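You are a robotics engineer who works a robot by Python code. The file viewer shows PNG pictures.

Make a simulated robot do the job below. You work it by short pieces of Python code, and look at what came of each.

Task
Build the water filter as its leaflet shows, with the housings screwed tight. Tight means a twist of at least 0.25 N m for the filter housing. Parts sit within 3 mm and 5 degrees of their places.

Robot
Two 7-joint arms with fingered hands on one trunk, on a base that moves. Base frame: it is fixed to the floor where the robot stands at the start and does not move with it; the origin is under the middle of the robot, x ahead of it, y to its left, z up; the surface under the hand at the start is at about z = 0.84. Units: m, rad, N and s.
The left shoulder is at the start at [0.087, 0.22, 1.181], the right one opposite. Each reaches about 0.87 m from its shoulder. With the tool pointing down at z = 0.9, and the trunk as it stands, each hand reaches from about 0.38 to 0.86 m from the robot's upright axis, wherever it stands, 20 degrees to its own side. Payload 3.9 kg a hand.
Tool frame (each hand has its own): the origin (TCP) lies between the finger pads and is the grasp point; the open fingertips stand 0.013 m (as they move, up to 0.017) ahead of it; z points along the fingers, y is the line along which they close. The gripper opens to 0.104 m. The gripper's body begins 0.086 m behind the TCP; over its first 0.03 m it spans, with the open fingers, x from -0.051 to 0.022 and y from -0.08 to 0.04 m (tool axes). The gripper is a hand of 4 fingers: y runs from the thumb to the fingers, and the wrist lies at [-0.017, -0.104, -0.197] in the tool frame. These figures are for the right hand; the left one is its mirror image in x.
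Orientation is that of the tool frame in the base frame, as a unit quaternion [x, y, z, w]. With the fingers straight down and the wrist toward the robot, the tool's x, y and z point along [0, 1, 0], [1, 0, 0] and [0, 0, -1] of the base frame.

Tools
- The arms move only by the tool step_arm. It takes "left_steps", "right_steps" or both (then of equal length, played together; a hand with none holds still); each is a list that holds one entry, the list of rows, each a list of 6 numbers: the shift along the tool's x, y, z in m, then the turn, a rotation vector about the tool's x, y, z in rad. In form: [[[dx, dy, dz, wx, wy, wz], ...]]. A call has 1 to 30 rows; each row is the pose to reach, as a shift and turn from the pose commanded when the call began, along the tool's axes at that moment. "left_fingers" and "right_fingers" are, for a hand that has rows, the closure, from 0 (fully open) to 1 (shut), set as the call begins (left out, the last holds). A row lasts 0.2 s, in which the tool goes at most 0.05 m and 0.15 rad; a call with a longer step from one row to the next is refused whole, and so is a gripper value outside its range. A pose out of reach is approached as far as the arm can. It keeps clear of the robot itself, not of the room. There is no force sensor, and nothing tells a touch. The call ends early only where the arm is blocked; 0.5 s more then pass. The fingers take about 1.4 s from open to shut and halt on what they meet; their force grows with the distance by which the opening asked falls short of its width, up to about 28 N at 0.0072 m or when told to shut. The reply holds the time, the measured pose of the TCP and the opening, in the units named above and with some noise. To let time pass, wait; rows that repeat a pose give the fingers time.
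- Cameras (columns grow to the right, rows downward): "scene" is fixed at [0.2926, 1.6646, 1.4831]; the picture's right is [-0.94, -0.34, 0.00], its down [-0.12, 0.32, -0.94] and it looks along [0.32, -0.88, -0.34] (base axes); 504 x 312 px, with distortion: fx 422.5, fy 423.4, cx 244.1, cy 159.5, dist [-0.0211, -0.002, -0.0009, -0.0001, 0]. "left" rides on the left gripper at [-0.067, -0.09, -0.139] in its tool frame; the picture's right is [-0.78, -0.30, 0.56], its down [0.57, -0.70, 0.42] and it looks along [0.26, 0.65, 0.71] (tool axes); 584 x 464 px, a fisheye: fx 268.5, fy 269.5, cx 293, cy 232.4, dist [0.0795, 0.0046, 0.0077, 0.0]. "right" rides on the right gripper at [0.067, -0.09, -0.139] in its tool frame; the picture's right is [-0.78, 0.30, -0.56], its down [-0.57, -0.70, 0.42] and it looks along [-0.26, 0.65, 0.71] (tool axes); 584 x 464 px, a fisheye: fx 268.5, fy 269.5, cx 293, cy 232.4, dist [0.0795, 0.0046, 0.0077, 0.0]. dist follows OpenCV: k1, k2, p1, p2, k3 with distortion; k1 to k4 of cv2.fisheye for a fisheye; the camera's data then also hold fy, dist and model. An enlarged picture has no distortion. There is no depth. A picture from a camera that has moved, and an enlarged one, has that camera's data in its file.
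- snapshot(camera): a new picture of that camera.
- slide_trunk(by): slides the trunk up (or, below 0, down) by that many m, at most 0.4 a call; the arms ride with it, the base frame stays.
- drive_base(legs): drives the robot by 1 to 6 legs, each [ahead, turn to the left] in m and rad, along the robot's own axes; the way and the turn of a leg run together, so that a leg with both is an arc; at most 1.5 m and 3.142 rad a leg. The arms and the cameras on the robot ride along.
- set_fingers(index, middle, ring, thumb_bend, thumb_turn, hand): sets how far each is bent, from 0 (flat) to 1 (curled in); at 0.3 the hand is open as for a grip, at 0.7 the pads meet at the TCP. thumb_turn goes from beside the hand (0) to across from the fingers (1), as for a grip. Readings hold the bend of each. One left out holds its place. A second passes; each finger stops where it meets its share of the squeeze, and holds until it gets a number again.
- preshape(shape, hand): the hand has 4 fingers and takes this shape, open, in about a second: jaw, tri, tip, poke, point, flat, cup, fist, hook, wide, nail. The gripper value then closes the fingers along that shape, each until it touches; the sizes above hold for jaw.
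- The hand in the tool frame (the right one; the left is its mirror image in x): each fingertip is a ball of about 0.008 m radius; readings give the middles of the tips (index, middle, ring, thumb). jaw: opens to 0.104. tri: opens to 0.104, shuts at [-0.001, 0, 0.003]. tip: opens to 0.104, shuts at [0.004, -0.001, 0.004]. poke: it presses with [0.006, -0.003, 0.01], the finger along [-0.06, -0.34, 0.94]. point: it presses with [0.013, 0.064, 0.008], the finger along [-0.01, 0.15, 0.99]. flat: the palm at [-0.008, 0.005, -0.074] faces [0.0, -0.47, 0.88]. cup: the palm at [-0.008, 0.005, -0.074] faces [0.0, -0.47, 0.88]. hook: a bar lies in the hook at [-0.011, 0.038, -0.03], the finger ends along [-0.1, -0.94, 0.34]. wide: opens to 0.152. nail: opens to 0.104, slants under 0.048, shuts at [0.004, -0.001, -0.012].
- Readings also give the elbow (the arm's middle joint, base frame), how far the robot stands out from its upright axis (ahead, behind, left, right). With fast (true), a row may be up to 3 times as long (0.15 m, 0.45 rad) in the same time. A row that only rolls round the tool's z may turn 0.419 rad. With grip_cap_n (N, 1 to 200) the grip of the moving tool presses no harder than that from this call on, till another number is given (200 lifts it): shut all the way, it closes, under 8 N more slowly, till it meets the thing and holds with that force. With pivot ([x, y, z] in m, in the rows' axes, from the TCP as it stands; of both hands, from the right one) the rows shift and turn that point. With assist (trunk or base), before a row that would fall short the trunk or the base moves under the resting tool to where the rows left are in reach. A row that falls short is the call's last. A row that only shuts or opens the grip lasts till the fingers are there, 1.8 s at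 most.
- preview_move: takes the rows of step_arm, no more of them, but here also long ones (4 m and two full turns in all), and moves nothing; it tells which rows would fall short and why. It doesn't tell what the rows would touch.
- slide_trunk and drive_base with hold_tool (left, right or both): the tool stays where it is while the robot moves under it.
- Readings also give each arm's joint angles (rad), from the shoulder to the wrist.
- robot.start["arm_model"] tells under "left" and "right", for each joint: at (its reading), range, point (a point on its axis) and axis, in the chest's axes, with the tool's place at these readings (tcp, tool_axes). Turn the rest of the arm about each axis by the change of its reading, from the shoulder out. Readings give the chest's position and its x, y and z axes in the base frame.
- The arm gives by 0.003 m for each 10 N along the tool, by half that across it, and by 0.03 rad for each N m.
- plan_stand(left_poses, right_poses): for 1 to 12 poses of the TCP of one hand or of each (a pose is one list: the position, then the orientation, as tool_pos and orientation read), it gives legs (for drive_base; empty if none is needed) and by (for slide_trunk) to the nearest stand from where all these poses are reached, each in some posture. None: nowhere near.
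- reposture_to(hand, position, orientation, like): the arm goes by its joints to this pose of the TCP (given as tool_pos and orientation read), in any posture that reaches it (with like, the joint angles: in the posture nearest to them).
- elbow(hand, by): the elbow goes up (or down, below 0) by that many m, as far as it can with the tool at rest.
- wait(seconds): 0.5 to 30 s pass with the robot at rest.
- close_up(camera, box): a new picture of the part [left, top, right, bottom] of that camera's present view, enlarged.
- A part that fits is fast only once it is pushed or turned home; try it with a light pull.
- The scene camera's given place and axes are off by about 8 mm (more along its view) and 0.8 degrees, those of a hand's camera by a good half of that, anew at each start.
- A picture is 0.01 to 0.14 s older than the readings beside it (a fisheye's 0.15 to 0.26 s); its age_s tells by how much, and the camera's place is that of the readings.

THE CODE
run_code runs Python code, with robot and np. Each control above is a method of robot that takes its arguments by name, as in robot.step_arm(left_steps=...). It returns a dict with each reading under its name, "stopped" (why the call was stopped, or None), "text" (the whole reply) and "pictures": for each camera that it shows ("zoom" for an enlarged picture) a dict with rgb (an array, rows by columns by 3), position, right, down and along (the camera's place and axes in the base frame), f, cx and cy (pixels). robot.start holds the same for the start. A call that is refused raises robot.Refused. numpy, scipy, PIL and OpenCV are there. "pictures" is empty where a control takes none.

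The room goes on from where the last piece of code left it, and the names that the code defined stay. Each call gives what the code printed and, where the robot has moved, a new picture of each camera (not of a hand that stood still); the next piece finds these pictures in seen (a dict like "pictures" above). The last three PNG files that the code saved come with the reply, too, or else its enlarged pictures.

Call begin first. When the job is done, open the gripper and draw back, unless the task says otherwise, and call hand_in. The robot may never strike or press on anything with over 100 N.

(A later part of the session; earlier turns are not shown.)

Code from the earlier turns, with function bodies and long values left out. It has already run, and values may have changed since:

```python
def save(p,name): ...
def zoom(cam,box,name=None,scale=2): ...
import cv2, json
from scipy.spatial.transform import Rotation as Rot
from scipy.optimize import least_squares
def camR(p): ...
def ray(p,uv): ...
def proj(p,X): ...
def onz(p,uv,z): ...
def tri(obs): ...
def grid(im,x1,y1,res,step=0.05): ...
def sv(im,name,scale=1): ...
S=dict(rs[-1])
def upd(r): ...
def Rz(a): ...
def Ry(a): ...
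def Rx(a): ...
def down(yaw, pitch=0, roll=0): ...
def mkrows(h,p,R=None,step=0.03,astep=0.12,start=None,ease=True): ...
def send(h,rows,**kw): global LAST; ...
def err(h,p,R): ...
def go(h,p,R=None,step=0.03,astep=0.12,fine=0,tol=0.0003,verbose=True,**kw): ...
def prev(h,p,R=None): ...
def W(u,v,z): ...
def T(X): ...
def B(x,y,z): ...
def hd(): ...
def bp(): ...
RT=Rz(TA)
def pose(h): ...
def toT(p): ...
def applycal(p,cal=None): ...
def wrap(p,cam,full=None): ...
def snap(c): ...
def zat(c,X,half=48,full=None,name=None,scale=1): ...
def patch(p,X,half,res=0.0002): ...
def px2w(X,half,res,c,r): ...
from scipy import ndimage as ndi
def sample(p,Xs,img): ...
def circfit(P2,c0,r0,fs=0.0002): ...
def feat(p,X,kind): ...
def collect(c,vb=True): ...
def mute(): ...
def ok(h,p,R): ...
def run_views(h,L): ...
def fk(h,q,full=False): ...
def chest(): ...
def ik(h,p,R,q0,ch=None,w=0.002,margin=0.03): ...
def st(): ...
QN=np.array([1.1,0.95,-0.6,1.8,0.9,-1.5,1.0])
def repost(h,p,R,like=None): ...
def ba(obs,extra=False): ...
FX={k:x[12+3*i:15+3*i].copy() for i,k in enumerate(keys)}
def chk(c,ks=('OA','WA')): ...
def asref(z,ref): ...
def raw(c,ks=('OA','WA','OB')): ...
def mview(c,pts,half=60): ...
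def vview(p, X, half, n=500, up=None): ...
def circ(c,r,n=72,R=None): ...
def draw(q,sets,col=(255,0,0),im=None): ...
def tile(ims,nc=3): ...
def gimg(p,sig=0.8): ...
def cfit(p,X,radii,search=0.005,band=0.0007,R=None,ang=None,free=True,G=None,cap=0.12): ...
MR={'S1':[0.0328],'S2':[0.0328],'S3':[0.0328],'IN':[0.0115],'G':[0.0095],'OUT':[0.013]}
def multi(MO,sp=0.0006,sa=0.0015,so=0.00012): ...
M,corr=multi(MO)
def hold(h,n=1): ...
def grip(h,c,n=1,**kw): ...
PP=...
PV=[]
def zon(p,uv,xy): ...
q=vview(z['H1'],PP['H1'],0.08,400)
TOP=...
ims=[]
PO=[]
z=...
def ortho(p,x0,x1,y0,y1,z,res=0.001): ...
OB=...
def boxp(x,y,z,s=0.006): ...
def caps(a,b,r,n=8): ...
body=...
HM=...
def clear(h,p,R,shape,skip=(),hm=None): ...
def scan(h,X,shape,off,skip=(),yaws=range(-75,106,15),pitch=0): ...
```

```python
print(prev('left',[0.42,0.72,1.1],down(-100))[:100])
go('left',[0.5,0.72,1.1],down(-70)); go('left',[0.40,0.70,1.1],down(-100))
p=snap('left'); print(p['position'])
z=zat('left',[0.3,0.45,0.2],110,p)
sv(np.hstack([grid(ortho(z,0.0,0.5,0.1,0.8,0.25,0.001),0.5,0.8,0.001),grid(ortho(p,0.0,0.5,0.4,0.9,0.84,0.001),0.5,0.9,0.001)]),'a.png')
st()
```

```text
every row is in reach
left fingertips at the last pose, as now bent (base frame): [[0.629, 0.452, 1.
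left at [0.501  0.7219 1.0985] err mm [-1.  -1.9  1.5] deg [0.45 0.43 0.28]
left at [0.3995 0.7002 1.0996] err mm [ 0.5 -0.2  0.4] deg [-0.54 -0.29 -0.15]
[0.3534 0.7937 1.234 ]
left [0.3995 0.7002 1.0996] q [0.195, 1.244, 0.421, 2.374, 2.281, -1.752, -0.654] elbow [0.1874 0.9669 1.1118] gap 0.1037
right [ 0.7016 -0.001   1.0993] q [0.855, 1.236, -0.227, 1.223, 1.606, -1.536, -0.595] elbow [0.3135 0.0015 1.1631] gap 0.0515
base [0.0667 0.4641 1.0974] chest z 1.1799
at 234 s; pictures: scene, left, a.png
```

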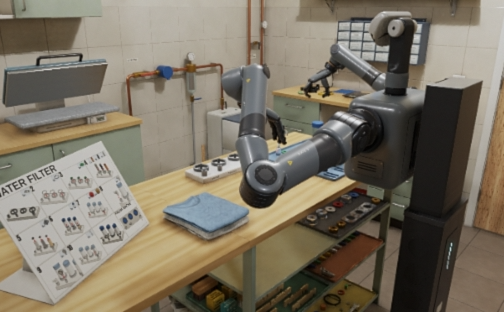

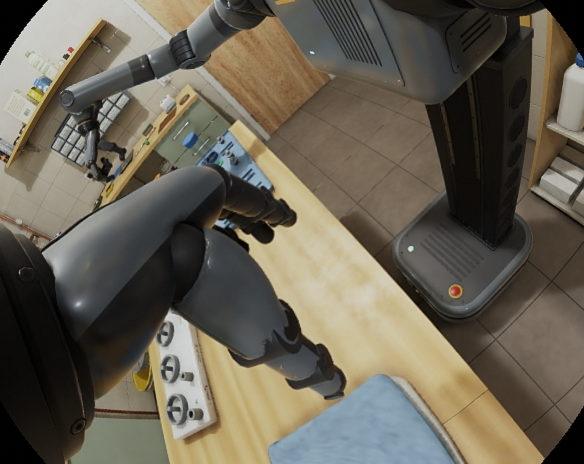

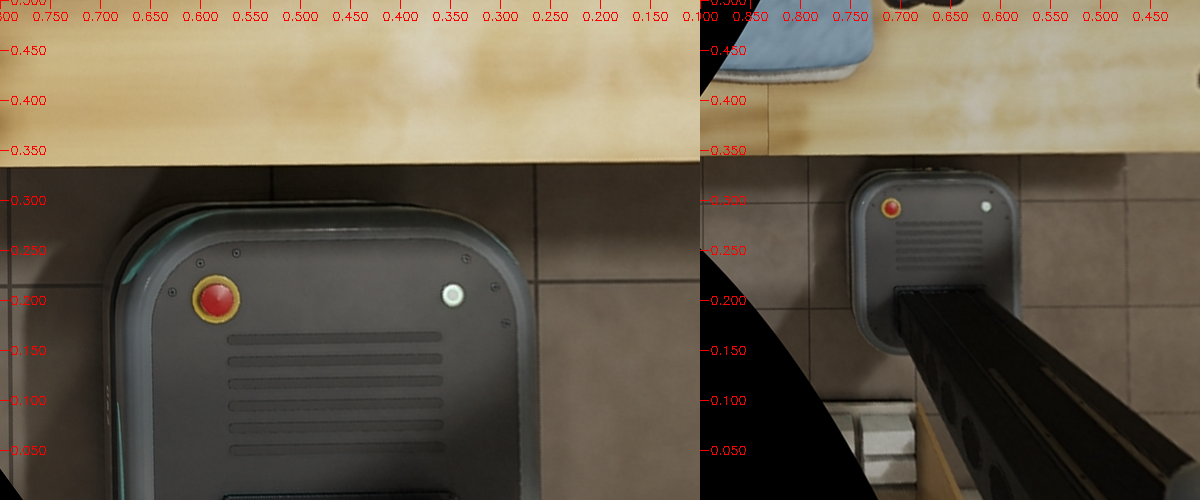

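```python
go('left',[0.56,0.62,1.1],down(-50))
r=upd(robot.drive_base(legs=[[0,np.radians(19)]])); st()
repost('right',[0.7,0.2,1.1],down(20))
for y in(20,5,30):
    go('right',[0.7,0.2,1.08],down(y),verbose=False); print(chk('right',('OA','WA','OB'))[0])
del_=OB.pop('H1')
for k in('OB','OC'):
    print(k); scan('right',FX[k],'nail',np.array([0.005,0,-0.002]),yaws=range(-75,76,15))
OB['H1']=del_
print('S1'); scan('right',M['S1'],'nail',np.array([0.005,0,-0.002]),yaws=range(0,61,15))
print('H1'); scan('right',[0.6337,0.0215,0.95],'jaw',np.array([0.0,0,0]),skip=['H1'],yaws=range(-45,46,15))
mute()
```

```text
left at [0.5592 0.62   1.1002] err mm [ 0.8 -0.  -0.2] deg [ 0.06 -0.1   0.17]
left [0.4812 0.7707 1.101 ] q [0.78, 1.295, -0.351, 2.272, 1.6, -1.319, 0.209] elbow [0.1112 0.9857 1.1603] gap 0.1037
right [0.8165 0.2288 1.0995] q [0.862, 1.237, -0.227, 1.222, 1.606, -1.541, -0.593] elbow [0.4481 0.1067 1.1642] gap 0.0515
base [ 0.0686  0.464  19.7758] chest z 1.1767
ik [ 0.27  0.99  0.44  2.02  1.03 -1.78  0.21] 0.0 [0.3741 0.0788 1.0425]
[array([ 0.06, -0.19]), array([-0.38, -1.26]), None]
[array([-1.36, -0.04]), array([-0.13, -0.38]), None]
[array([ 4.16, -3.06]), array([-1.99,  0.34]), None]
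OB
-75 (-0.0068, 'faucet') ik 0.0 [ 0.2  1.3 -0.4  1.6  0.6 -1.6  1.9] el z 1.09
-60 (-0.0098, 'faucet') ik 0.0 [ 0.1  1.4 -0.5  1.7  0.7 -1.3  1.8] el z 1.13
-45 (-0.0063, 'faucet') ik 0.0 [ 0.2  1.7 -0.8  1.7  0.8 -1.   1.8] el z 1.19
-30 (0.0164, 'faucet') ik 0.0 [ 0.3  1.8 -1.   1.7  0.8 -0.7  1.6] el z 1.22
-15 (0.0399, 'H2') ik 0.0 [ 0.3  1.8 -1.   1.7  0.8 -0.5  1.4] el z 1.23
0 (0.039, 'H2') ik 0.0 [ 0.4  1.8 -1.1  1.7  1.1 -0.3  0.9] el z 1.23
15 (0.0279, 'H2') ik 0.0 [ 0.1  1.7 -0.7  1.6  1.8 -0.4 -0. ] el z 1.21
30 (0.0177, 'H2') ik 0.0 [-0.1  1.3  0.1  1.4  1.6 -0.9 -0.5] el z 1.09
45 (0.0041, 'H2') ik 0.0 [ 0.1  1.1  0.2  1.3  1.6 -1.2 -0.9] el z 1.06
60 (0.0015, 'H2') ik 0.0 [ 0.3  1.   0.2  1.   1.5 -1.4 -1.2] el z 1.05
75 (0.0014, 'H2') ik 0.0 [ 0.5  1.1  0.1  0.8  1.5 -1.6 -1.5] el z 1.08
OC
-75 (0.001, 'gauge') ik 0.0 [ 0.5  2.  -1.4  1.9  1.  -0.9  2.2] el z 1.27
-60 (0.0102, 'gauge') ik 0.0 [ 0.5  2.  -1.5  1.9  0.8 -0.7  2.1] el z 1.28
-45 (0.0117, 'H3') ik 0.0 [ 0.6  2.1 -1.6  1.8  0.6 -0.4  2.1] el z 1.29
-30 (0.0019, 'H3') ik 0.0 [ 0.9  2.1 -2.   1.8  0.4 -0.2  2. ] el z 1.28
-15 (-0.0122, 'H3') ik 0.0 [-0.6  2.2 -0.5  1.7  2.3  0.2  0.3] el z 1.32
0 (-0.0101, 'H3') ik 0.0 [ 0.4  2.1 -1.5  1.7  1.   0.2  1. ] el z 1.29
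15 (-0.0082, 'H3') ik 0.0 [ 1.5  2.  -2.3  1.4  2.8 -0.5 -1.1] el z 1.26
30 (-0.0008, 'H2') ik 0.0 [-0.3  1.   0.7  1.4  1.4 -1.3 -0.8] el z 1.03
45 (-0.012, 'H3') ik 0.0 [-0.1  0.9  0.8  1.2  1.3 -1.5 -1.2] el z 1.02
60 (-0.012, 'H3') ik 0.0 [-0.   1.   0.6  1.   1.4 -1.7 -1.4] el z 1.04
75 (-0.0106, 'H3') ik 0.0 [ 0.1  1.1  0.4  0.8  1.5 -1.8 -1.7] el z 1.07
S1
0 (-0.0031, 'S1') ik 0.0 [ 1.1  0.5 -1.   1.   0.6 -1.2  1.2] el z 1.08
15 (-0.0031, 'S1') ik 0.0 [ 1.1  0.5 -1.   1.1  0.7 -1.1  0.9] el z 1.08
30 (-0.0031, 'S1') ik 0.0 [ 1.1  0.6 -0.9  1.1  0.8 -1.   0.5] el z 1.08
45 (-0.0031, 'S1') ik 0.0 [ 1.1  0.5 -0.8  1.   1.  -0.9  0.1] el z 1.09
60 (-0.0031, 'S1') ik 0.0 [ 1.1  0.5 -0.7  0.8  1.2 -1.  -0.4] el z 1.1
H1
-45 (0.0337, 'H2') ik 0.0 [ 0.8  2.3 -1.5  2.2  0.9 -0.8  1.8] el z 1.32
-30 (0.0297, 'H2') ik 0.0 [ 0.9  2.3 -1.6  2.2  0.9 -0.6  1.5] el z 1.33
-15 (0.0205, 'H2') ik 0.0 [ 0.9  2.3 -1.6  2.2  1.  -0.4  1.2] el z 1.33
0 (0.0254, 'H2') ik 0.0 [ 0.9  2.3 -1.6  2.1  1.5 -0.3  0.5] el z 1.33
15 (0.037, 'gauge') ik 0.0 [ 1.3  2.3 -1.8  2.   2.  -0.5 -0.2] el z 1.29
30 (0.037, 'gauge') ik 0.0 [ 1.5  2.3 -1.9  1.8  2.2 -0.7 -0.7] el z 1.28
45 (0.0374, 'gauge') ik 0.0 [ 1.4  2.2 -1.8  1.7  2.5 -0.8 -1.1] el z 1.28
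at 243 s; pictures: scene, right, left, m.png
```

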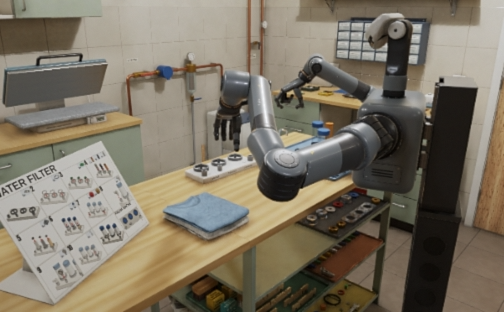

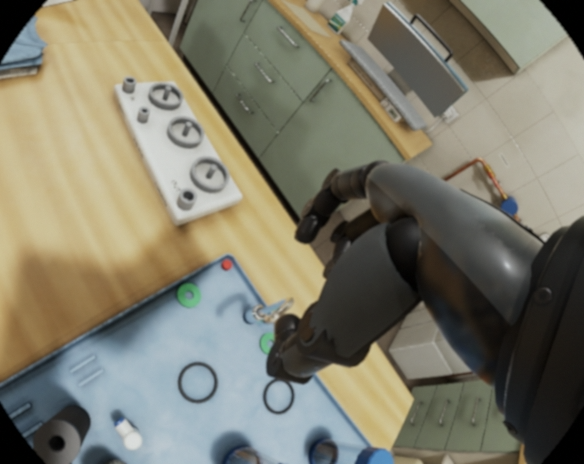

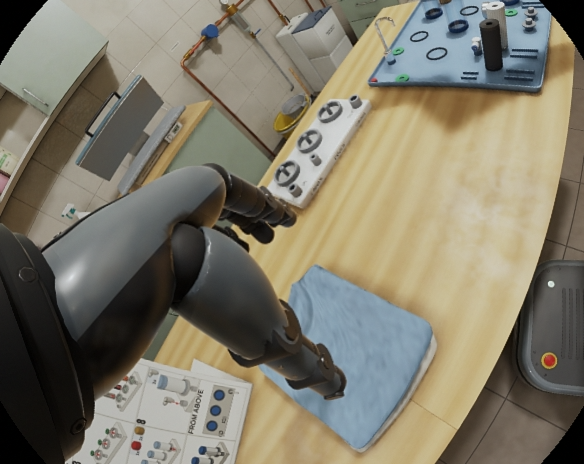

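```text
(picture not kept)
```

```python
CMD={h:pose(h) for h in('left','right')}
DEV={'left':[],'right':[]}
def send(h,rows,**kw):
    global LAST
    if 'fingers' in kw: kw[h+'_fingers']=kw.pop('fingers')
    r=robot.step_arm(**{h+'_steps':[rows]},**kw); upd(r); LAST=r
    p,R=CMD[h]; l=np.array(rows[-1]); CMD[h]=(p+R@l[:3],R@Rot.from_rotvec(l[3:]).as_matrix())
    extra=[t for t in r['text'].split('\n') if not t.startswith(('time','left_','right_','trunk travel','robot x','stands out','chest'))]
    if extra: print('NOTE',extra)
    if r.get('stopped') or 'measured one' in r['text']: CMD[h]=pose(h)
    return r
def dev(h):
    p,R=pose(h); return (p-CMD[h][0])*1000,np.degrees(Rot.from_matrix(R@CMD[h][1].T).as_rotvec())
def go(h,p,R=None,step=0.03,astep=0.12,verbose=True,check=True,**kw):
    if R is None: R=CMD[h][1]
    p=np.asarray(p,float)
    rows=mkrows(h,p,R,step,astep,start=CMD[h])
    if check and len(rows)>1 and (np.linalg.norm(rows[-1][:3])>0.03 or np.linalg.norm(rows[-1][3:])>0.15):
        t=prev(h,p,R)
        if not t.startswith('every row'): raise RuntimeError(t)
    while True:
        rows=mkrows(h,p,R,step,astep,start=CMD[h])
        r=send(h,rows[:30],**kw); kw.pop('fingers',None)
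        if r.get('stopped') or len(rows)<=30: break
    e,w=dev(h); DEV[h].append(np.r_[e,w])
    if verbose or np.linalg.norm(e)>4: print(h,'cmd',CMD[h][0],'dev mm',e.round(1),'deg',w.round(2),'elbow z',S[h+'_elbow'][2])
    if r.get('stopped'): raise RuntimeError('stopped')
    return r
def rel(h,d,**kw): return go(h,CMD[h][0]+np.array(d,float),**kw)
def prev(h,p,R=None):
    return robot.preview_move(**{h+'_steps':[mkrows(h,p,R,0.06,0.2,start=CMD[h])[:30]]})['text']
def repost(h,p,R,like=None):
    q,e,el=ik(h,p,R,QN if like is None else like)
    print('ik',q.round(2),round(e,4),el)
    r=robot.reposture_to(hand=h,position=list(map(float,RT@np.array(p))),orientation=list(map(float,Rot.from_matrix(RT@R).as_quat())),like=list(map(float,q)))
    upd(r); CMD[h]=(np.array(p,float),R); print(dev(h),S[h+'_joint angles']); return r
def elb(h,by): upd(robot.elbow(hand=h,by=float(by))); print('elbow',T(S[h+'_elbow']),S[h+'_joint angles'],dev(h))
repost('right',[0.68,0.17,1.1],down(-10),[0.6,1.5,-0.4,2.0,1.2,-1.2,0.9])
repost('left',[0.56,0.66,1.08],down(-50,20),S['left_joint angles'])
upd(robot.preshape(shape='fist',hand='left'))
go('left',[0.62,0.52,0.96],down(-60,35))
NOFF=np.array([0.005,0,0])
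R=down(-15); X=FX['OA']
for dz in(0.2,0.17,0.15): go('right',X-R@NOFF+[0,0,dz],R)
st(); mute()
```

```text
ik [-0.02  1.25  0.46  2.15  0.98 -1.7   0.82] 0.0 [0.3251 0.0229 1.0974]
(array([ 1.0319, -0.5882, -0.5   ]), array([-0.1609, -0.019 , -0.1933])) [-0.126, 1.346, 0.503, 2.15, 1.052, -1.614, 0.869]
ik [ 0.8   0.95 -0.51  2.13  1.51 -1.03 -0.1 ] 0.0 [0.1814 0.9522 1.0904]
(array([0.6004, 0.3045, 0.4   ]), array([ 0.1452, -0.0377,  0.0943])) [0.836, 1.0, -0.555, 2.136, 1.536, -0.976, -0.094]
NOTE ["left joints allow a turn about the tool's z of: [2.793, -1.745]"]
left cmd [0.62 0.52 0.96] dev mm [-0.2  0.5 -0.6] deg [-0.13  0.06 -0.04] elbow z 1.016
NOTE ["right joints allow a turn about the tool's z of: [1.222, -2.618]"]
right cmd [0.6573 0.1415 1.0435] dev mm [ 1.2 -0.8 -0.3] deg [ 0.1  -0.24 -0.06] elbow z 1.0834
NOTE ["right joints allow a turn about the tool's z of: [1.92, -3.84]"]
right cmd [0.6573 0.1415 1.0135] dev mm [ 2.6  2.5 -1. ] deg [-0.07 -0.09  0.09] elbow z 1.0737
NOTE ["right joints allow a turn about the tool's z of: [1.92, -3.84]"]
right cmd [0.6573 0.1415 0.9935] dev mm [ 0.8  1.4 -0.3] deg [ 0.01 -0.16  0.09] elbow z 1.0643
left [0.6201 0.5204 0.9595] q [0.757, 0.564, -0.812, 1.826, 1.456, -0.646, -0.494] elbow [0.2303 0.876  1.016 ] gap 0.0
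right [0.6581 0.143  0.9932] q [-0.356, 1.119, 0.44, 2.239, 0.764, -1.475, 0.904] elbow [0.2543 0.0153 1.0643] gap 0.0515
base [ 0.0686  0.464  19.8904] chest z 1.1785
at 252 s; pictures: scene, right, left, m.png
```

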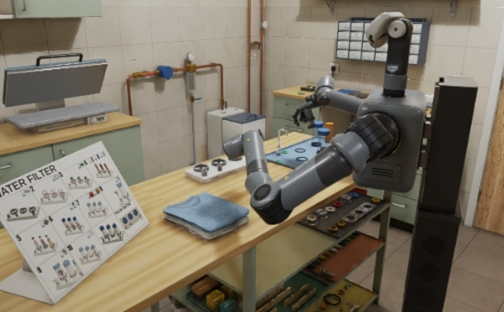

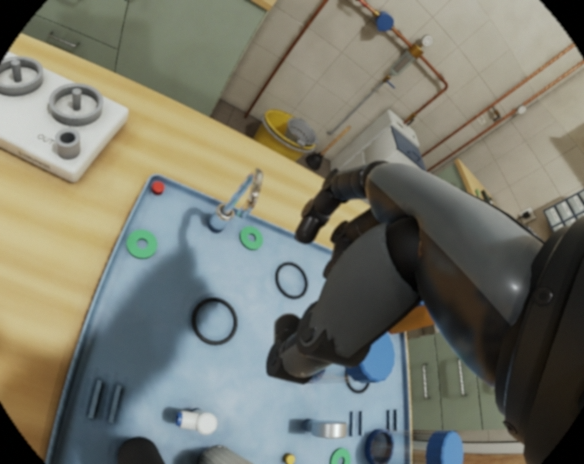

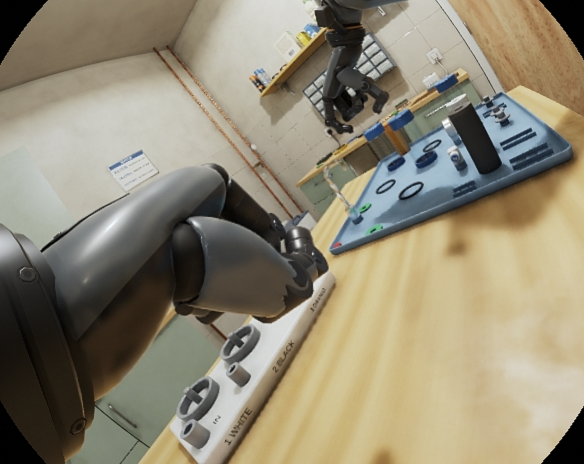

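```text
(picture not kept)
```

```python
_send=send
def send(h,rows,**kw):
    global LAST
    if 'fingers' in kw: kw[h+'_fingers']=kw.pop('fingers')
    r=robot.step_arm(**{h+'_steps':[rows]},**kw); upd(r); LAST=r
    p,R=CMD[h]; l=np.array(rows[-1]); CMD[h]=(p+R@l[:3],R@Rot.from_rotvec(l[3:]).as_matrix())
    extra=[t for t in r['text'].split('\n') if not t.startswith(('time','left_','right_','trunk travel','robot x','stands out','chest')) and 'joints allow' not in t]
    if extra: print('NOTE',extra)
    if r.get('stopped') or 'measured one' in r['text']: CMD[h]=pose(h)
    return r
def armclear(h):
    p,R=pose(h); w=p+R@np.array([-0.017 if h=='right' else 0.017,-0.104,-0.197]); e=T(S[h+'_elbow'])
    return clear('right',np.zeros(3),np.eye(3),None,hm=caps(e,w,0.06,15))
def side(X,half=0.05,n=500,cam='left'):
    d=np.linalg.norm(np.array(X)-pose(cam)[0]); full=snap(cam); d=np.linalg.norm(np.array(X)-full['position'])
    z=zat(cam,X,int(max(48,min(200,half/d*268*1.5))),full); return vview(z,X,half,n)
def both(X,half=0.05,n=500,name='a.png',sets=None):
    qs=[side(X,half,n,c) for c in('left','right')]
    sv(np.hstack([draw(q,sets) if sets else q['rgb'] for q in qs]),name); return qs
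elb('right',0.1)
go('right',X-R@NOFF+[0,0,0.07],R,step=0.02); print(armclear('right'))
go('right',X-R@NOFF+[0,0,0.025],R,step=0.015); print(armclear('right'))
def tips(h='right'): 
    p,R=pose(h); return np.array(S[h+'_fingertips'])@R.T+p
print(tips())
qs=both(X+[0,0,0.015],0.055,600,sets=[circ(X,0.0266)])
```

```text
elbow [ 0.2457 -0.0134  1.1678] [-0.731, 1.436, 0.632, 2.234, 0.941, -1.21, 1.105] (array([ 0.4752,  1.0908, -1.077 ]), array([ 0.012 , -0.1617,  0.0921]))
right cmd [0.6573 0.1415 0.9135] dev mm [ 1.4  1.6 -1. ] deg [ 0.01 -0.16  0.09] elbow z 1.1648
(0.1107, 'black')
right cmd [0.6573 0.1415 0.8685] dev mm [ 1.4 -0.7 -0.4] deg [ 0.01 -0.16  0.09] elbow z 1.1567
(0.0676, 'white')
[[0.692  0.1428 0.8771]
 [0.6539 0.1307 0.9144]
 [0.6448 0.1132 0.9224]
 [0.6261 0.1504 0.8791]]
at 255 s; pictures: scene, right, a.png
```

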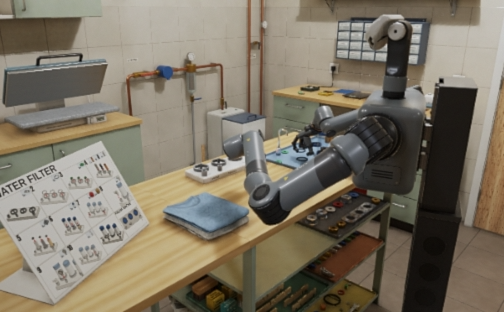

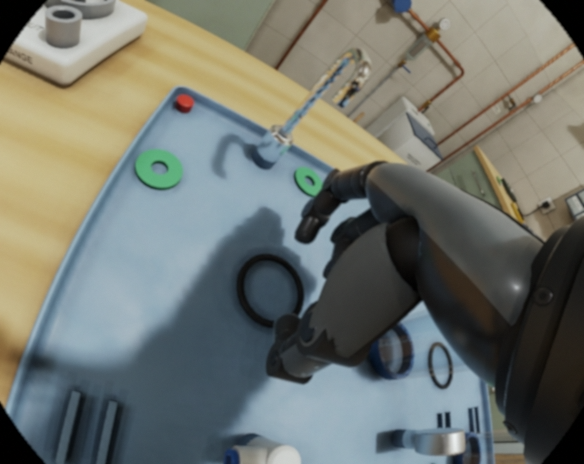

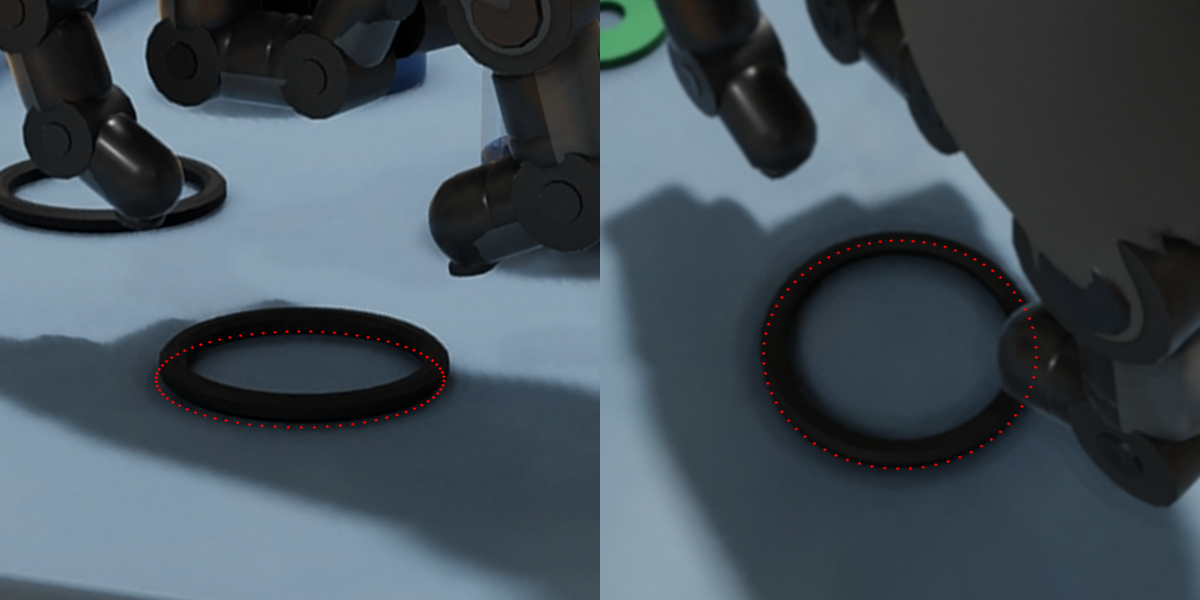

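```python
grip('right',0.43,grip_cap_n=5)
go('right',np.r_[(X-R@NOFF)[:2],0.850],R,step=0.008)
print(S['right_finger_gap'],tips()[[0,3]])
qs=both(X+[0,0,0.008],0.05,600)
```

```text
right cmd [0.6573 0.1415 0.85  ] dev mm [ 1.  -0.3 -0.2] deg [ 0.01 -0.16  0.09] elbow z 1.1562
0.059 [[0.6954 0.1411 0.8531]
 [0.6218 0.1511 0.8558]]
at 257 s; pictures: scene, right, a.png
```

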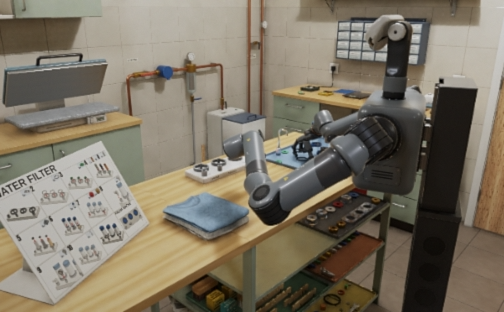

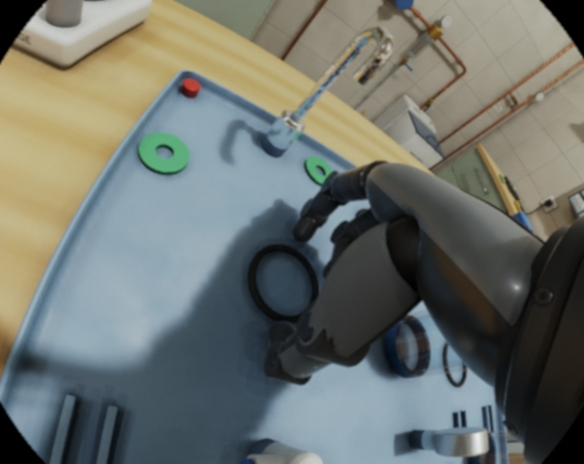

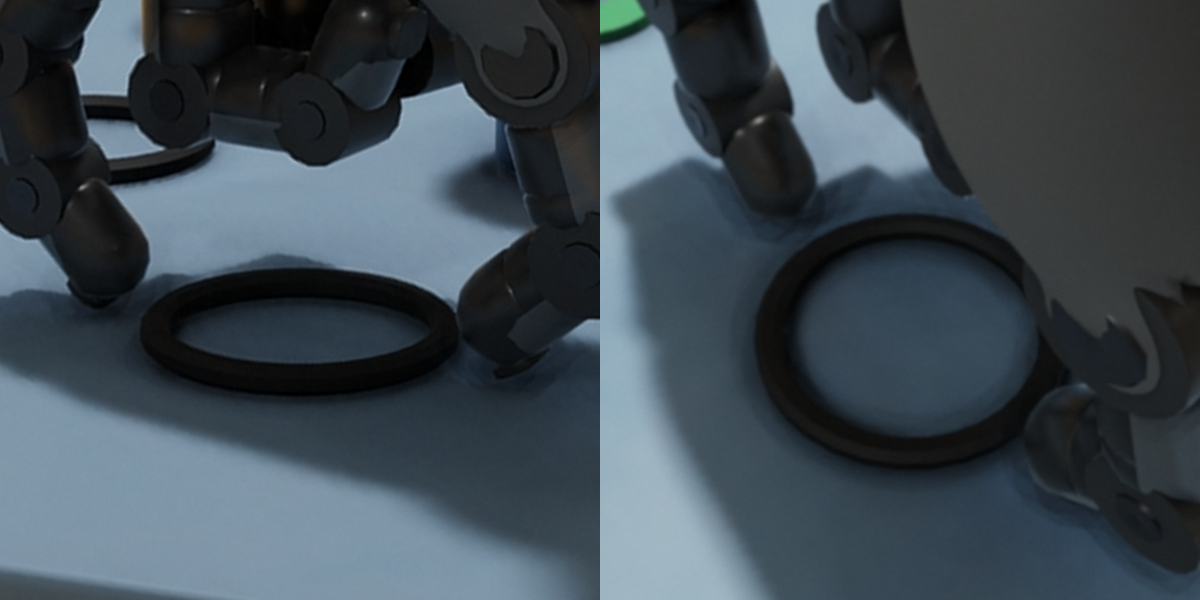

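```python
def sink(h,dz,n,c,**kw):
    d=CMD[h][1].T@np.array([0,0,-dz]); return send(h,[list(np.r_[d*(i+1)/n,0,0,0]) for i in range(n)],fingers=float(c),**kw)
sink('right',0.006,2,0.5); print(S['right_finger_gap'],tips()[[0,3]].ravel(),dev('right')[0])
q1=side(X+[0,0,0.008],0.045,400)
sink('right',0.0025,1,1.0); grip('right',1.0,2); print(S['right_finger_gap'],tips()[[0,3]].ravel(),dev('right')[0])
q2=side(X+[0,0,0.008],0.045,400)
rel('right',[0,0,0.016],step=0.004); print(S['right_finger_gap'],S['right_fingertips'])
q3=side(X+[0,0,0.018],0.045,400)
sv(tile([q1['rgb'],q2['rgb'],q3['rgb']]),'a.png')
```

```text
0.0546 [0.6903 0.1435 0.8543 0.6262 0.1504 0.8533] [1.0693 0.4768 2.    ]
0.0519 [0.6903 0.1438 0.8531 0.6277 0.1503 0.854 ] [1.3444 0.5964 2.4   ]
right cmd [0.6573 0.1415 0.8575] dev mm [ 0.5  0.6 -0.1] deg [ 0.1  -0.24  0.04] elbow z 1.157
0.0519 [[0.0094, 0.0291, -0.0088], [-0.0115, -0.0034, -0.0558], [-0.0298, -0.0052, -0.0623], [0.0011, -0.032, -0.0108]]
at 260 s; pictures: scene, right, a.png
```

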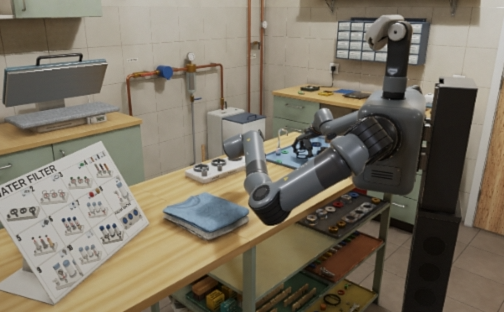

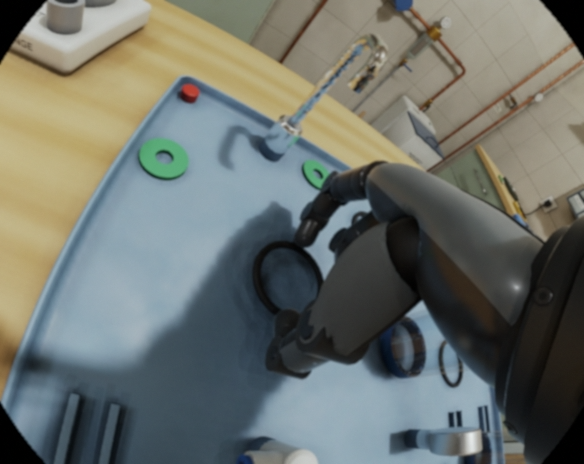

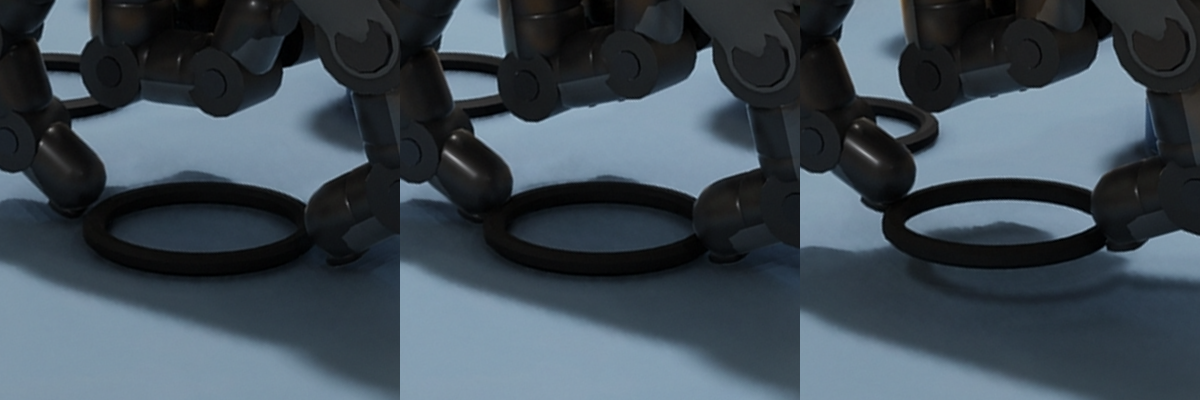

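```python
rel('right',[0,0,0.024],step=0.008); rel('right',[0,0,0.12],step=0.02)
print(S['right_finger_gap'])
go('left',[0.56,0.68,1.03],down(-45,30))
go('left',[0.66,0.74,0.97],down(-25,40))
R=down(25)
go('right',[0.72,0.36,1.01],down(5),step=0.025)
go('right',M['S1']-R@NOFF+[0,0,0.04],R,step=0.025)
st()
qs=both(M['S1']+[0,0,0.025],0.055,600)
```

```text
right cmd [0.6573 0.1415 0.8815] dev mm [ 1.1  1.4 -1.5] deg [ 0.17 -0.15  0.09] elbow z 1.1627
right cmd [0.6573 0.1415 1.0015] dev mm [0.4 1.4 1.2] deg [ 0.09 -0.07 -0.06] elbow z 1.168
0.0514
left cmd [0.56 0.68 1.03] dev mm [0.1 0.  0.5] deg [0.02 0.22 0.06] elbow z 1.0678
left cmd [0.66 0.74 0.97] dev mm [-0.2 -0.2 -0.1] deg [0.13 0.01 0.04] elbow z 0.9967
right cmd [0.72 0.36 1.01] dev mm [-0.1 -0.5 -0.6] deg [ 0.04 -0.16 -0.21] elbow z 1.3534
Traceback (most recent call last):
  File "code40", line 8, in <module>
    go('right',M['S1']-R@NOFF+[0,0,0.04],R,step=0.025)
    ~~^^^^^^^^^^^^^^^^^^^^^^^^^^^^^^^^^^^^^^^^^^^^^^^^
  File "code36", line 21, in go
    if not t.startswith('every row'): raise RuntimeError(t)
                                      ^^^^^^^^^^^^^^^^^^^^^
RuntimeError: right hand would fall short: row 2, 3, 4, 5 (row 2: joint 1, 2 at its end (1 is at the shoulder); short by 0.016 m and 0.017 rad; another posture of the arm reaches the last pose; with assist the robot looks for a place from which the rows are in reach)
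right fingertips at the last pose, as now bent (base frame): [[1.04, 0.209, 0.931], [1.007, 0.187, 0.977], [1.006, 0.168, 0.984], [0.979, 0.198, 0.932]]
at 269 s; pictures: scene, right, left
```

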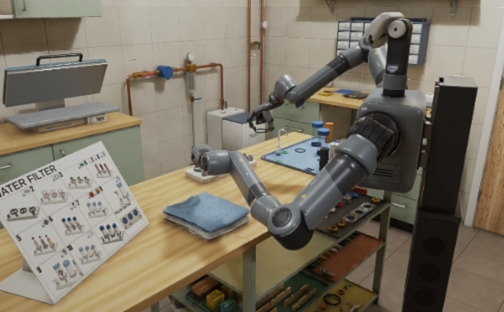

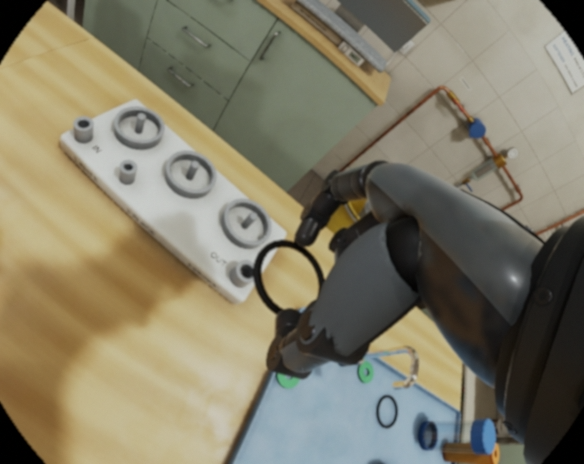

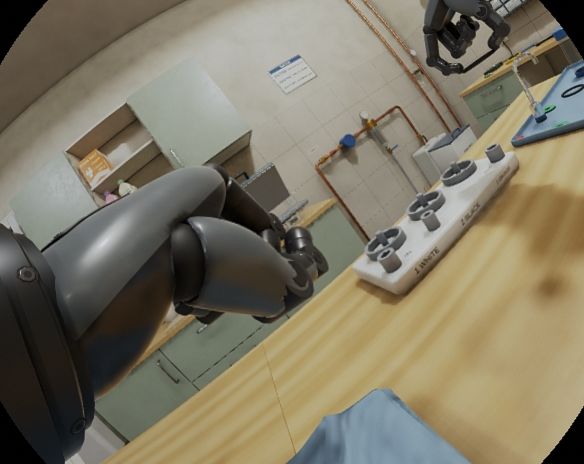

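```python
go('right',[0.72,0.36,1.06],down(10))
repost('right',[0.75,0.38,1.06],down(20),[0.9,0.9,-0.5,1.8,1.0,-1.4,0.6])
print(S['right_finger_gap'])
go('right',M['S1']-R@NOFF+[0,0,0.04],R,step=0.025)
st()
qs=both(M['S1']+[0,0,0.025],0.055,600)
```

```text
right cmd [0.72 0.36 1.06] dev mm [1.  1.5 1.3] deg [-0.05  0.16  0.18] elbow z 1.3561
ik [ 0.63  1.15 -0.3   1.95  0.99 -1.47  0.65] 0.0 [0.4347 0.1021 1.1052]
Traceback (most recent call last):
  File "code41", line 3, in <module>
    repost('right',[0.75,0.38,1.06],down(20),[0.9,0.9,-0.5,1.8,1.0,-1.4,0.6])
    ~~~~~~^^^^^^^^^^^^^^^^^^^^^^^^^^^^^^^^^^^^^^^^^^^^^^^^^^^^^^^^^^^^^^^^^^^
  File "code36", line 36, in repost
    r=robot.reposture_to(hand=h,position=list(map(float,RT@np.array(p))),orientation=list(map(float,Rot.from_matrix(RT@R).as_quat())),like=list(map(float,q)))
Refused: it found no way there; nothing moved
at 270 s; pictures: scene, right
```

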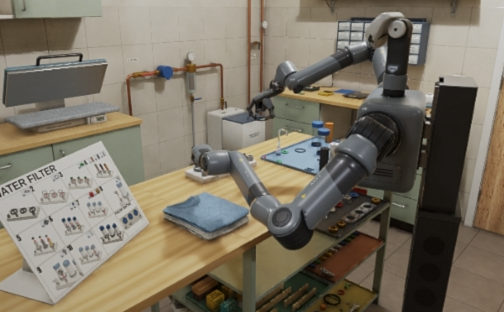

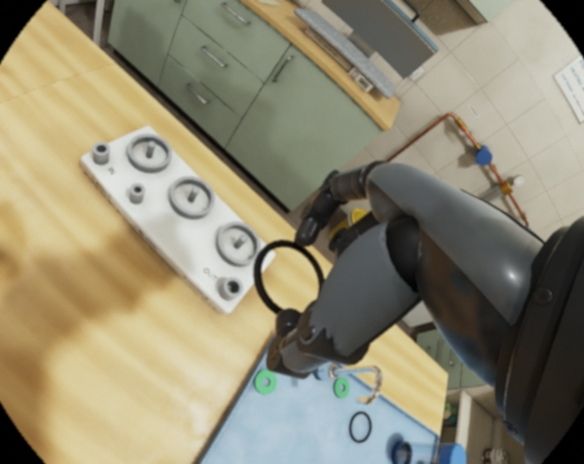

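```python
print(S['right_joint angles'])
go('right',[0.66,0.14,1.06],down(-10)); print(S['right_joint angles'],T(S['right_elbow']))
elb('right',-0.15)
mute()
```

```text
[-0.567, 2.32, 0.497, 2.042, 1.473, -0.738, 1.147]
right cmd [0.66 0.14 1.06] dev mm [ 0.5 -2.4  1. ] deg [ 0.43 -0.19 -0.19] elbow z 1.1522
[-0.56, 1.368, 0.73, 2.204, 1.087, -1.379, 0.88] [ 0.2534 -0.0107  1.1522]
elbow [0.3175 0.0751 1.0022] [0.031, 0.876, 0.527, 2.194, 0.7, -1.843, 0.559] (array([ 0.9369, -2.1159,  1.4   ]), array([ 0.1609,  0.019 , -0.0382]))
at 274 s; pictures: scene, right, m.png
```

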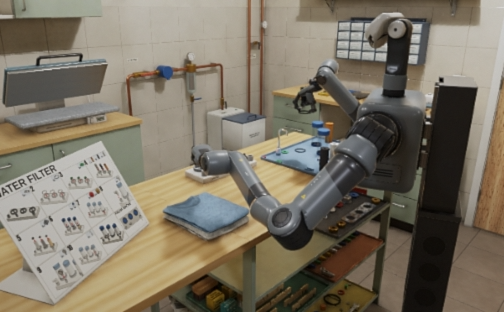

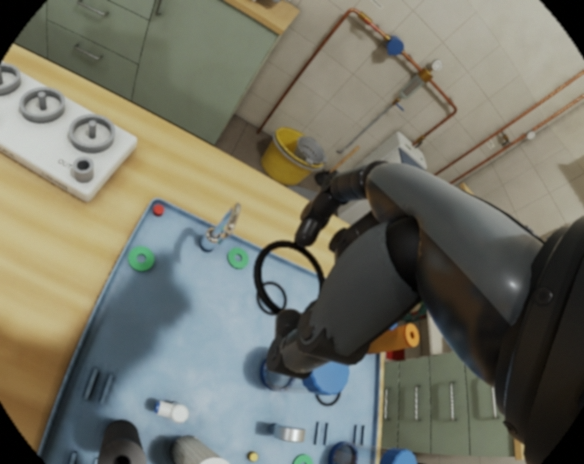

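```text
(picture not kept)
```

```python
from scipy.spatial.transform import Slerp
def keepelbow(h,lo=1.06,hi=1.125):
    z=S[h+'_elbow'][2]
    if z<lo or z>hi: upd(robot.elbow(hand=h,by=float((lo+hi)/2-z)))
def travel(h,p,R=None,seg=0.1,lo=1.06,hi=1.125,step=0.025,vb=False):
    p0,R0_=CMD[h]; R=R0_ if R is None else R; p=np.array(p,float)
    w=Rot.from_matrix(R@R0_.T).as_rotvec(); n=int(max(1,np.ceil(max(np.linalg.norm(p-p0)/seg,np.linalg.norm(w)/0.6))))
    for i in range(1,n+1):
        keepelbow(h,lo,hi)
        go(h,p0+(p-p0)*i/n,Rot.from_rotvec(w*i/n).as_matrix()@R0_,step=step,verbose=False)
        c=armclear(h)
        if vb or c[0]<0.03: print(T(S[h+'_elbow']),S[h+'_joint angles'],c)
    print(h,'cmd',CMD[h][0],'dev',dev(h)[0].round(1),dev(h)[1].round(2),'q',np.round(S[h+'_joint angles'],1),'elbow z',S[h+'_elbow'][2],'gap',S[h+'_finger_gap'])
R=down(25)
travel('right',[0.76,0.4,1.02],down(20),vb=True)
travel('right',M['S1']-R@NOFF+[0,0,0.04],R,vb=True)
qs=both(M['S1']+[0,0,0.025],0.055,600)
```

```text
[0.3178 0.0125 1.1357] [-0.112, 1.407, 0.283, 2.178, 1.037, -1.389, 0.878] (0.1866, 'white')
[0.3885 0.0583 1.1002] [0.34, 1.243, -0.127, 2.08, 0.939, -1.445, 0.784] (0.1315, 'white')
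[0.4378 0.1187 1.0892] [0.632, 1.075, -0.396, 1.904, 0.894, -1.407, 0.672] (0.0969, 'white')
right cmd [0.76 0.4  1.02] dev [1.  0.7 0.8] [-0.11  0.05 -0.06] q [ 0.6  1.1 -0.4  1.9  0.9 -1.4  0.7] elbow z 1.0892 gap 0.051
[0.4654 0.1667 1.0755] [0.77, 0.904, -0.559, 1.714, 0.789, -1.347, 0.668] (0.0769, 'black')
[0.4828 0.229  1.0701] [0.897, 0.73, -0.679, 1.463, 0.721, -1.255, 0.637] (0.0721, 'black')
[0.4911 0.2966 1.0777] [1.03, 0.531, -0.77, 1.122, 0.7, -1.114, 0.583] (0.1047, 'black')
right cmd [0.8472 0.5846 0.9211] dev [-1.5 -1.4  0.1] [0.25 0.03 0.04] q [ 1.   0.5 -0.8  1.1  0.7 -1.1  0.6] elbow z 1.0777 gap 0.0507
at 284 s; pictures: scene, right, a.png
```

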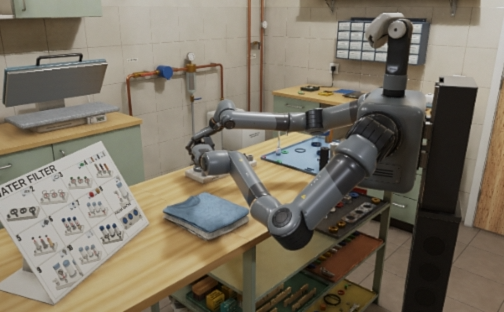

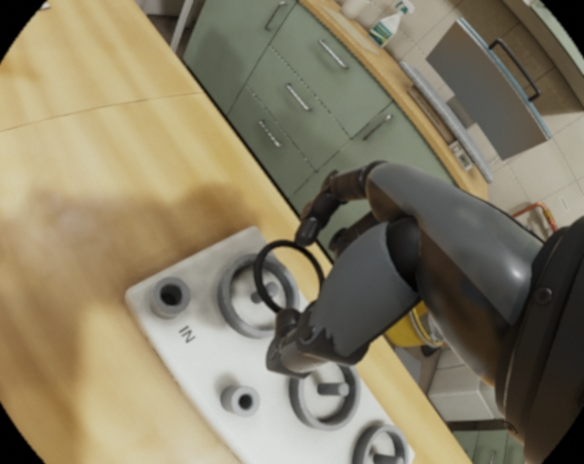

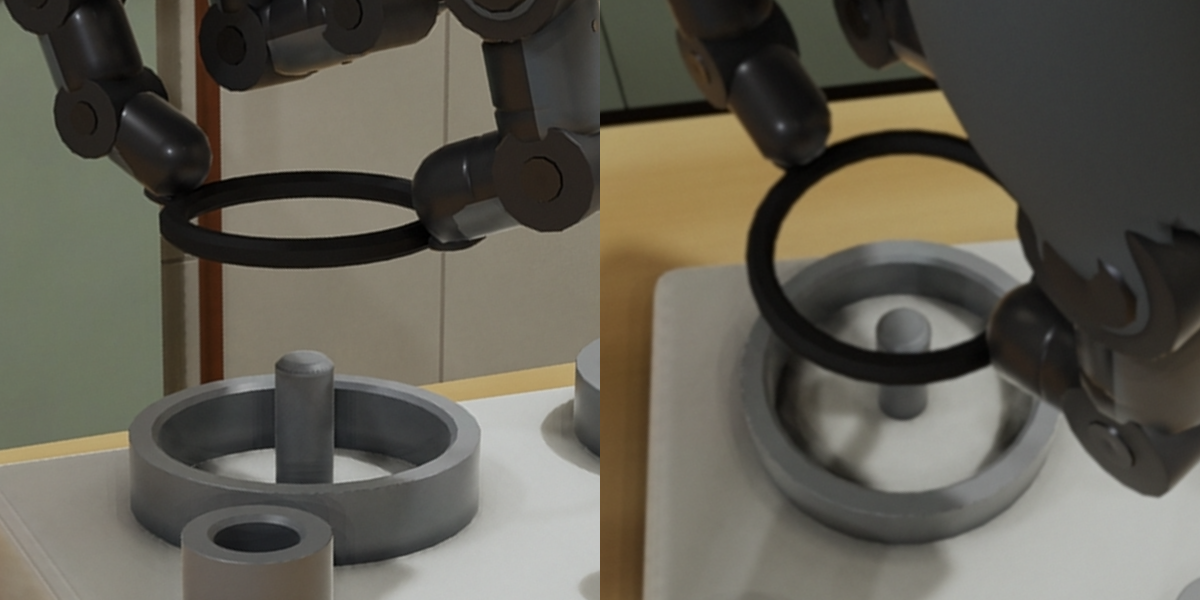

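```python
def gradimg(q,sig=1.2):
    I=np.stack([ndi.gaussian_filter(np.log(q['rgb'][...,i].astype(float)+20),sig) for i in range(3)],-1)
    return np.gradient(I,axis=1),np.gradient(I,axis=0)
def revpts(prof,ds=0.0004,n=180):
    pr=np.array(prof,float); L=[]
    for a,b in zip(pr[:-1],pr[1:]):
        m=max(1,int(np.linalg.norm(b-a)/ds)); L.append(a+(b-a)*np.arange(m)[:,None]/m)
    L=np.vstack(L+[pr[-1:]]); th=np.linspace(0,2*np.pi,n,endpoint=False)
    return np.stack([L[:,:1]*np.cos(th),L[:,:1]*np.sin(th),L[:,1:]+0*th],-1)
def modelpts(q,c,R,model):
    """visible edge points (body frame) and image normals. model: dict(prof=[(r,z)..], creases=[(r,z)..])"""
    pr=np.array(model['prof'],float); n=90; th=np.linspace(0,2*np.pi,n+1)
    Vx=np.stack([pr[:,:1]*np.cos(th),pr[:,:1]*np.sin(th),pr[:,1:]+0*th],-1)
    H,Wd=q['rgb'].shape[:2]; ss=2
    uv=proj(q,Vx.reshape(-1,3)@R.T+c).reshape(len(pr),n+1,2); U_=np.round(((uv+0.5)*ss-0.5+200)*16).astype(np.int32)
    m=np.zeros((H*ss+400,Wd*ss+400),np.uint8)
    for i in range(len(pr)-1):
        for j in range(n):
            cv2.fillConvexPoly(m,np.array([U_[i,j],U_[i,j+1],U_[i+1,j+1]]),1,8,4); cv2.fillConvexPoly(m,np.array([U_[i,j],U_[i+1,j+1],U_[i+1,j]]),1,8,4)
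    sd=cv2.distanceTransform(m,cv2.DIST_L2,5)-cv2.distanceTransform(1-m,cv2.DIST_L2,5); sd=cv2.GaussianBlur(sd,(0,0),1.5); sg=cv2.GaussianBlur(sd,(0,0),2.5)
    Pb=revpts(model['prof'],n=360).reshape(-1,3); u2=proj(q,Pb@R.T+c); ins=(u2[:,0]>3)&(u2[:,0]<Wd-4)&(u2[:,1]>3)&(u2[:,1]<H-4); Pb=Pb[ins]; u2=u2[ins]
    xy=(u2+0.5)*ss-0.5+200; d=ndi.map_coordinates(sd,[xy[:,1],xy[:,0]],order=1)
    k=d<1.8; Pb=Pb[k]; xy=xy[k]; d=d[k]; o=np.argsort(d); cell=(xy[o]//8).astype(int); _,fi=np.unique(cell[:,0]*10000+cell[:,1],return_index=True); o=o[fi]; Pb=Pb[o]; xy=xy[o]
    f=lambda dx,dy: ndi.map_coordinates(sg,[xy[:,1]+dy,xy[:,0]+dx],order=1)
    N=-np.c_[f(1,0)-f(-1,0),f(0,1)-f(0,-1)]; N/=np.linalg.norm(N,axis=1)[:,None]+1e-9
    Ps=[Pb];Ns=[N]; cb=R.T@(q['position']-c)
    for cr in model.get('creases',[]):
        r,z=cr[:2]; mode=cr[2] if len(cr)>2 else 'all'
        nn=int(max(24,2*np.pi*r*q['f']/np.linalg.norm(cb)/5)); a=circ([0,0,z],r,nn); t=np.c_[-a[:,1],a[:,0],0*a[:,0]]*0.01
        near=(a[:,:2]*(cb[:2]-a[:,:2])).sum(1)>0; k={'all':np.ones(nn,bool),'near':near,'far':~near}[mode]
        u0=proj(q,a@R.T+c); tt=proj(q,(a+t)@R.T+c)-u0; tt/=np.linalg.norm(tt,axis=1)[:,None]
        k=k&(u0[:,0]>3)&(u0[:,0]<Wd-4)&(u0[:,1]>3)&(u0[:,1]<H-4)
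        Ps.append(a[k]); Ns.append(np.c_[tt[:,1],-tt[:,0]][k])
    Pb=np.vstack(Ps); N=np.vstack(Ns); k=(Pb[:,2]>=model.get('zlo',-9))&(Pb[:,2]<=model.get('zhi',9))
    return Pb[k],N[k]
def gnorm(q,uv,N):
    if 'G' not in q: q['G']=gradimg(q)
    gx,gy=q['G']; H,Wd=gx.shape[:2]; x=np.clip(np.round(uv[...,0]).astype(int),0,Wd-1); y=np.clip(np.round(uv[...,1]).astype(int),0,H-1)
    return np.linalg.norm(gx[y,x]*N[...,:1]+gy[y,x]*N[...,1:],axis=-1)
def shift2d(q,uv,N,rng,cap=0.12):
    s=np.arange(-rng,rng+1); C=np.stack(np.meshgrid(s,s),-1).reshape(-1,1,2); st_=max(1,len(uv)//250)
    sc=np.minimum(gnorm(q,uv[::st_]+C,N[::st_]),cap).mean(1); return C[np.argmax(sc),0]
def edges(q,uv,N,band):
    gnorm(q,uv[:1],N[:1]); gx,gy=q['G']; t=np.arange(-band,band+0.01,0.25); pp=uv[:,None]+N[:,None]*t[None,:,None]
    v=np.sqrt(sum((ndi.map_coordinates(gx[...,i],[pp[...,1],pp[...,0]],order=1)*N[:,:1]+ndi.map_coordinates(gy[...,i],[pp[...,1],pp[...,0]],order=1)*N[:,1:])**2 for i in range(3)))
    j=v.argmax(1); good=(j>0)&(j<len(t)-1)&(v.max(1)>0.02)
    return uv+N*t[j][:,None],good
def rotcam(q,w):
    q=dict(q); Rn=Rot.from_rotvec(w).as_matrix()@camR(q); q['right'],q['down'],q['along']=Rn.T; return q
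def anchor(q,items,rng=0.003):
    """turn the camera so that known bodies [(c,model)] fit the picture"""
    q0=q; gnorm(q,np.zeros((1,2)),np.zeros((1,2)))
    PN=[modelpts(q,np.array(c),np.eye(3),m) for c,m in items]; Pw=np.vstack([a[0]+c for a,(c,m) in zip(PN,items)]); N=np.vstack([a[1] for a in PN])
    px=q['f']/np.linalg.norm(Pw.mean(0)-q['position']); uv=proj(q,Pw); sh=shift2d(q,uv,N,int(rng*px)); w=np.zeros(3)
    for it in range(2):
        e,g=edges(q,uv+sh if it==0 else proj(rotcam(q,w),Pw),N,3)
        f=lambda w: np.r_[((proj(rotcam(q,w),Pw[g])-e[g])*N[g]).sum(1),w@q['along']/0.0007]
        w=least_squares(f,w,loss='cauchy',f_scale=0.8,x_scale=1e-3).x
    r=f(w)[:-1]; q=rotcam(q,w); q['anch']=(np.round(sh/px*1000,1),round((abs(r)<1).sum()/len(N),2)); q['apts']=Pw; return q
def fitbody(qs,c,model,R=None,rng=0.004,tilt=0.03,cprior=(0.01,0.01,0.01)):
    c=np.array(c,float); c0=c.copy(); R=np.eye(3) if R is None else R; Rin=R; x=np.zeros(5)
    for it in range(3):
        data=[]
        for q in qs:
            Pb,N=modelpts(q,c,R,model); uv=proj(q,Pb@R.T+c); px=q['f']/np.linalg.norm(c-q['position'])
            sh=shift2d(q,uv,N,int(rng*px)) if it==0 else 0
            e,g=edges(q,uv+sh,N,4 if it<2 else 2.5); data.append((q,Pb[g],N[g],e[g],len(N)))
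        def f(x,sep=False):
            Rn=Rot.from_rotvec([x[3],x[4],0]).as_matrix()@Rin
            o=[((proj(q,Pb@Rn.T+c0+x[:3])-e)*N).sum(1) for q,Pb,N,e,_ in data]
            return o if sep else np.r_[np.concatenate(o),x[3:]/tilt*3,x[:3]/cprior*3]
        if it==0: x=least_squares(f,x,loss='soft_l1',f_scale=1.0,x_scale=[1e-3]*3+[1e-2]*2).x
        x=least_squares(f,x,loss='cauchy',f_scale=0.8,x_scale=[1e-3]*3+[1e-2]*2).x
        c=c0+x[:3]; R=Rot.from_rotvec([x[3],x[4],0]).as_matrix()@Rin
    inl=[round((abs(o)<1).sum()/max(1,d[4]),2) for o,d in zip(f(x,True),data)]
    return c,R,inl
def overlay(qs,c,R,model,name='a.png'):
    ims=[]
    for q in qs:
        im=q['rgb'].copy(); im=(255*(im/255.)**0.75).astype(np.uint8)
        if 'apts' in q: draw(q,[q['apts'][::2]],(0,255,255),im)
        if c is not None: draw(q,[modelpts(q,c,R,model)[0][::2]@R.T+c],(255,0,0),im)
        ims.append(im)
    sv(np.hstack(ims),name)
mm=lambda L:[tuple(a/1000 if not isinstance(a,str) else a for a in t) for t in L]
SOCK=dict(prof=mm([(32.7,-12),(32.7,0),(27.7,0),(26.7,-1),(26.7,-12),(32.7,-12)]),creases=mm([(32.7,0,'near'),(26.7,-1,'far')]))
POST=dict(prof=mm([(0,14),(4,14),(5.4,12.6),(5.4,-12)]),zlo=0.0)
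RING=dict(prof=mm([(26.4,-1),(26.4,1),(25.4,2),(23.4,2),(22.4,1),(22.4,-1),(23.4,-2),(25.4,-2),(26.4,-1)]))
for k in('S1','S2','S3'): M[k][2]=0.8813
qa=[anchor(q,[(M['S1'],SOCK),(M['S1'],POST)]) for q in qs]; print([q['anch'] for q in qa])
c,Rb,inl=fitbody(qa,M['S1']+[0,0,0.04],RING); print((c-M['S1'])*1000,Rb[:,2],inl)
overlay(qa,c,Rb,RING)
```

```text
[(array([0.9, 0.2]), np.float64(0.44)), (array([ 0.6, -0.8]), np.float64(0.26))]
[-1.569  -0.086  41.2557] [0.001  0.0276 0.9996] [np.float64(0.41), np.float64(0.56)]
at 284 s; pictures: a.png
```

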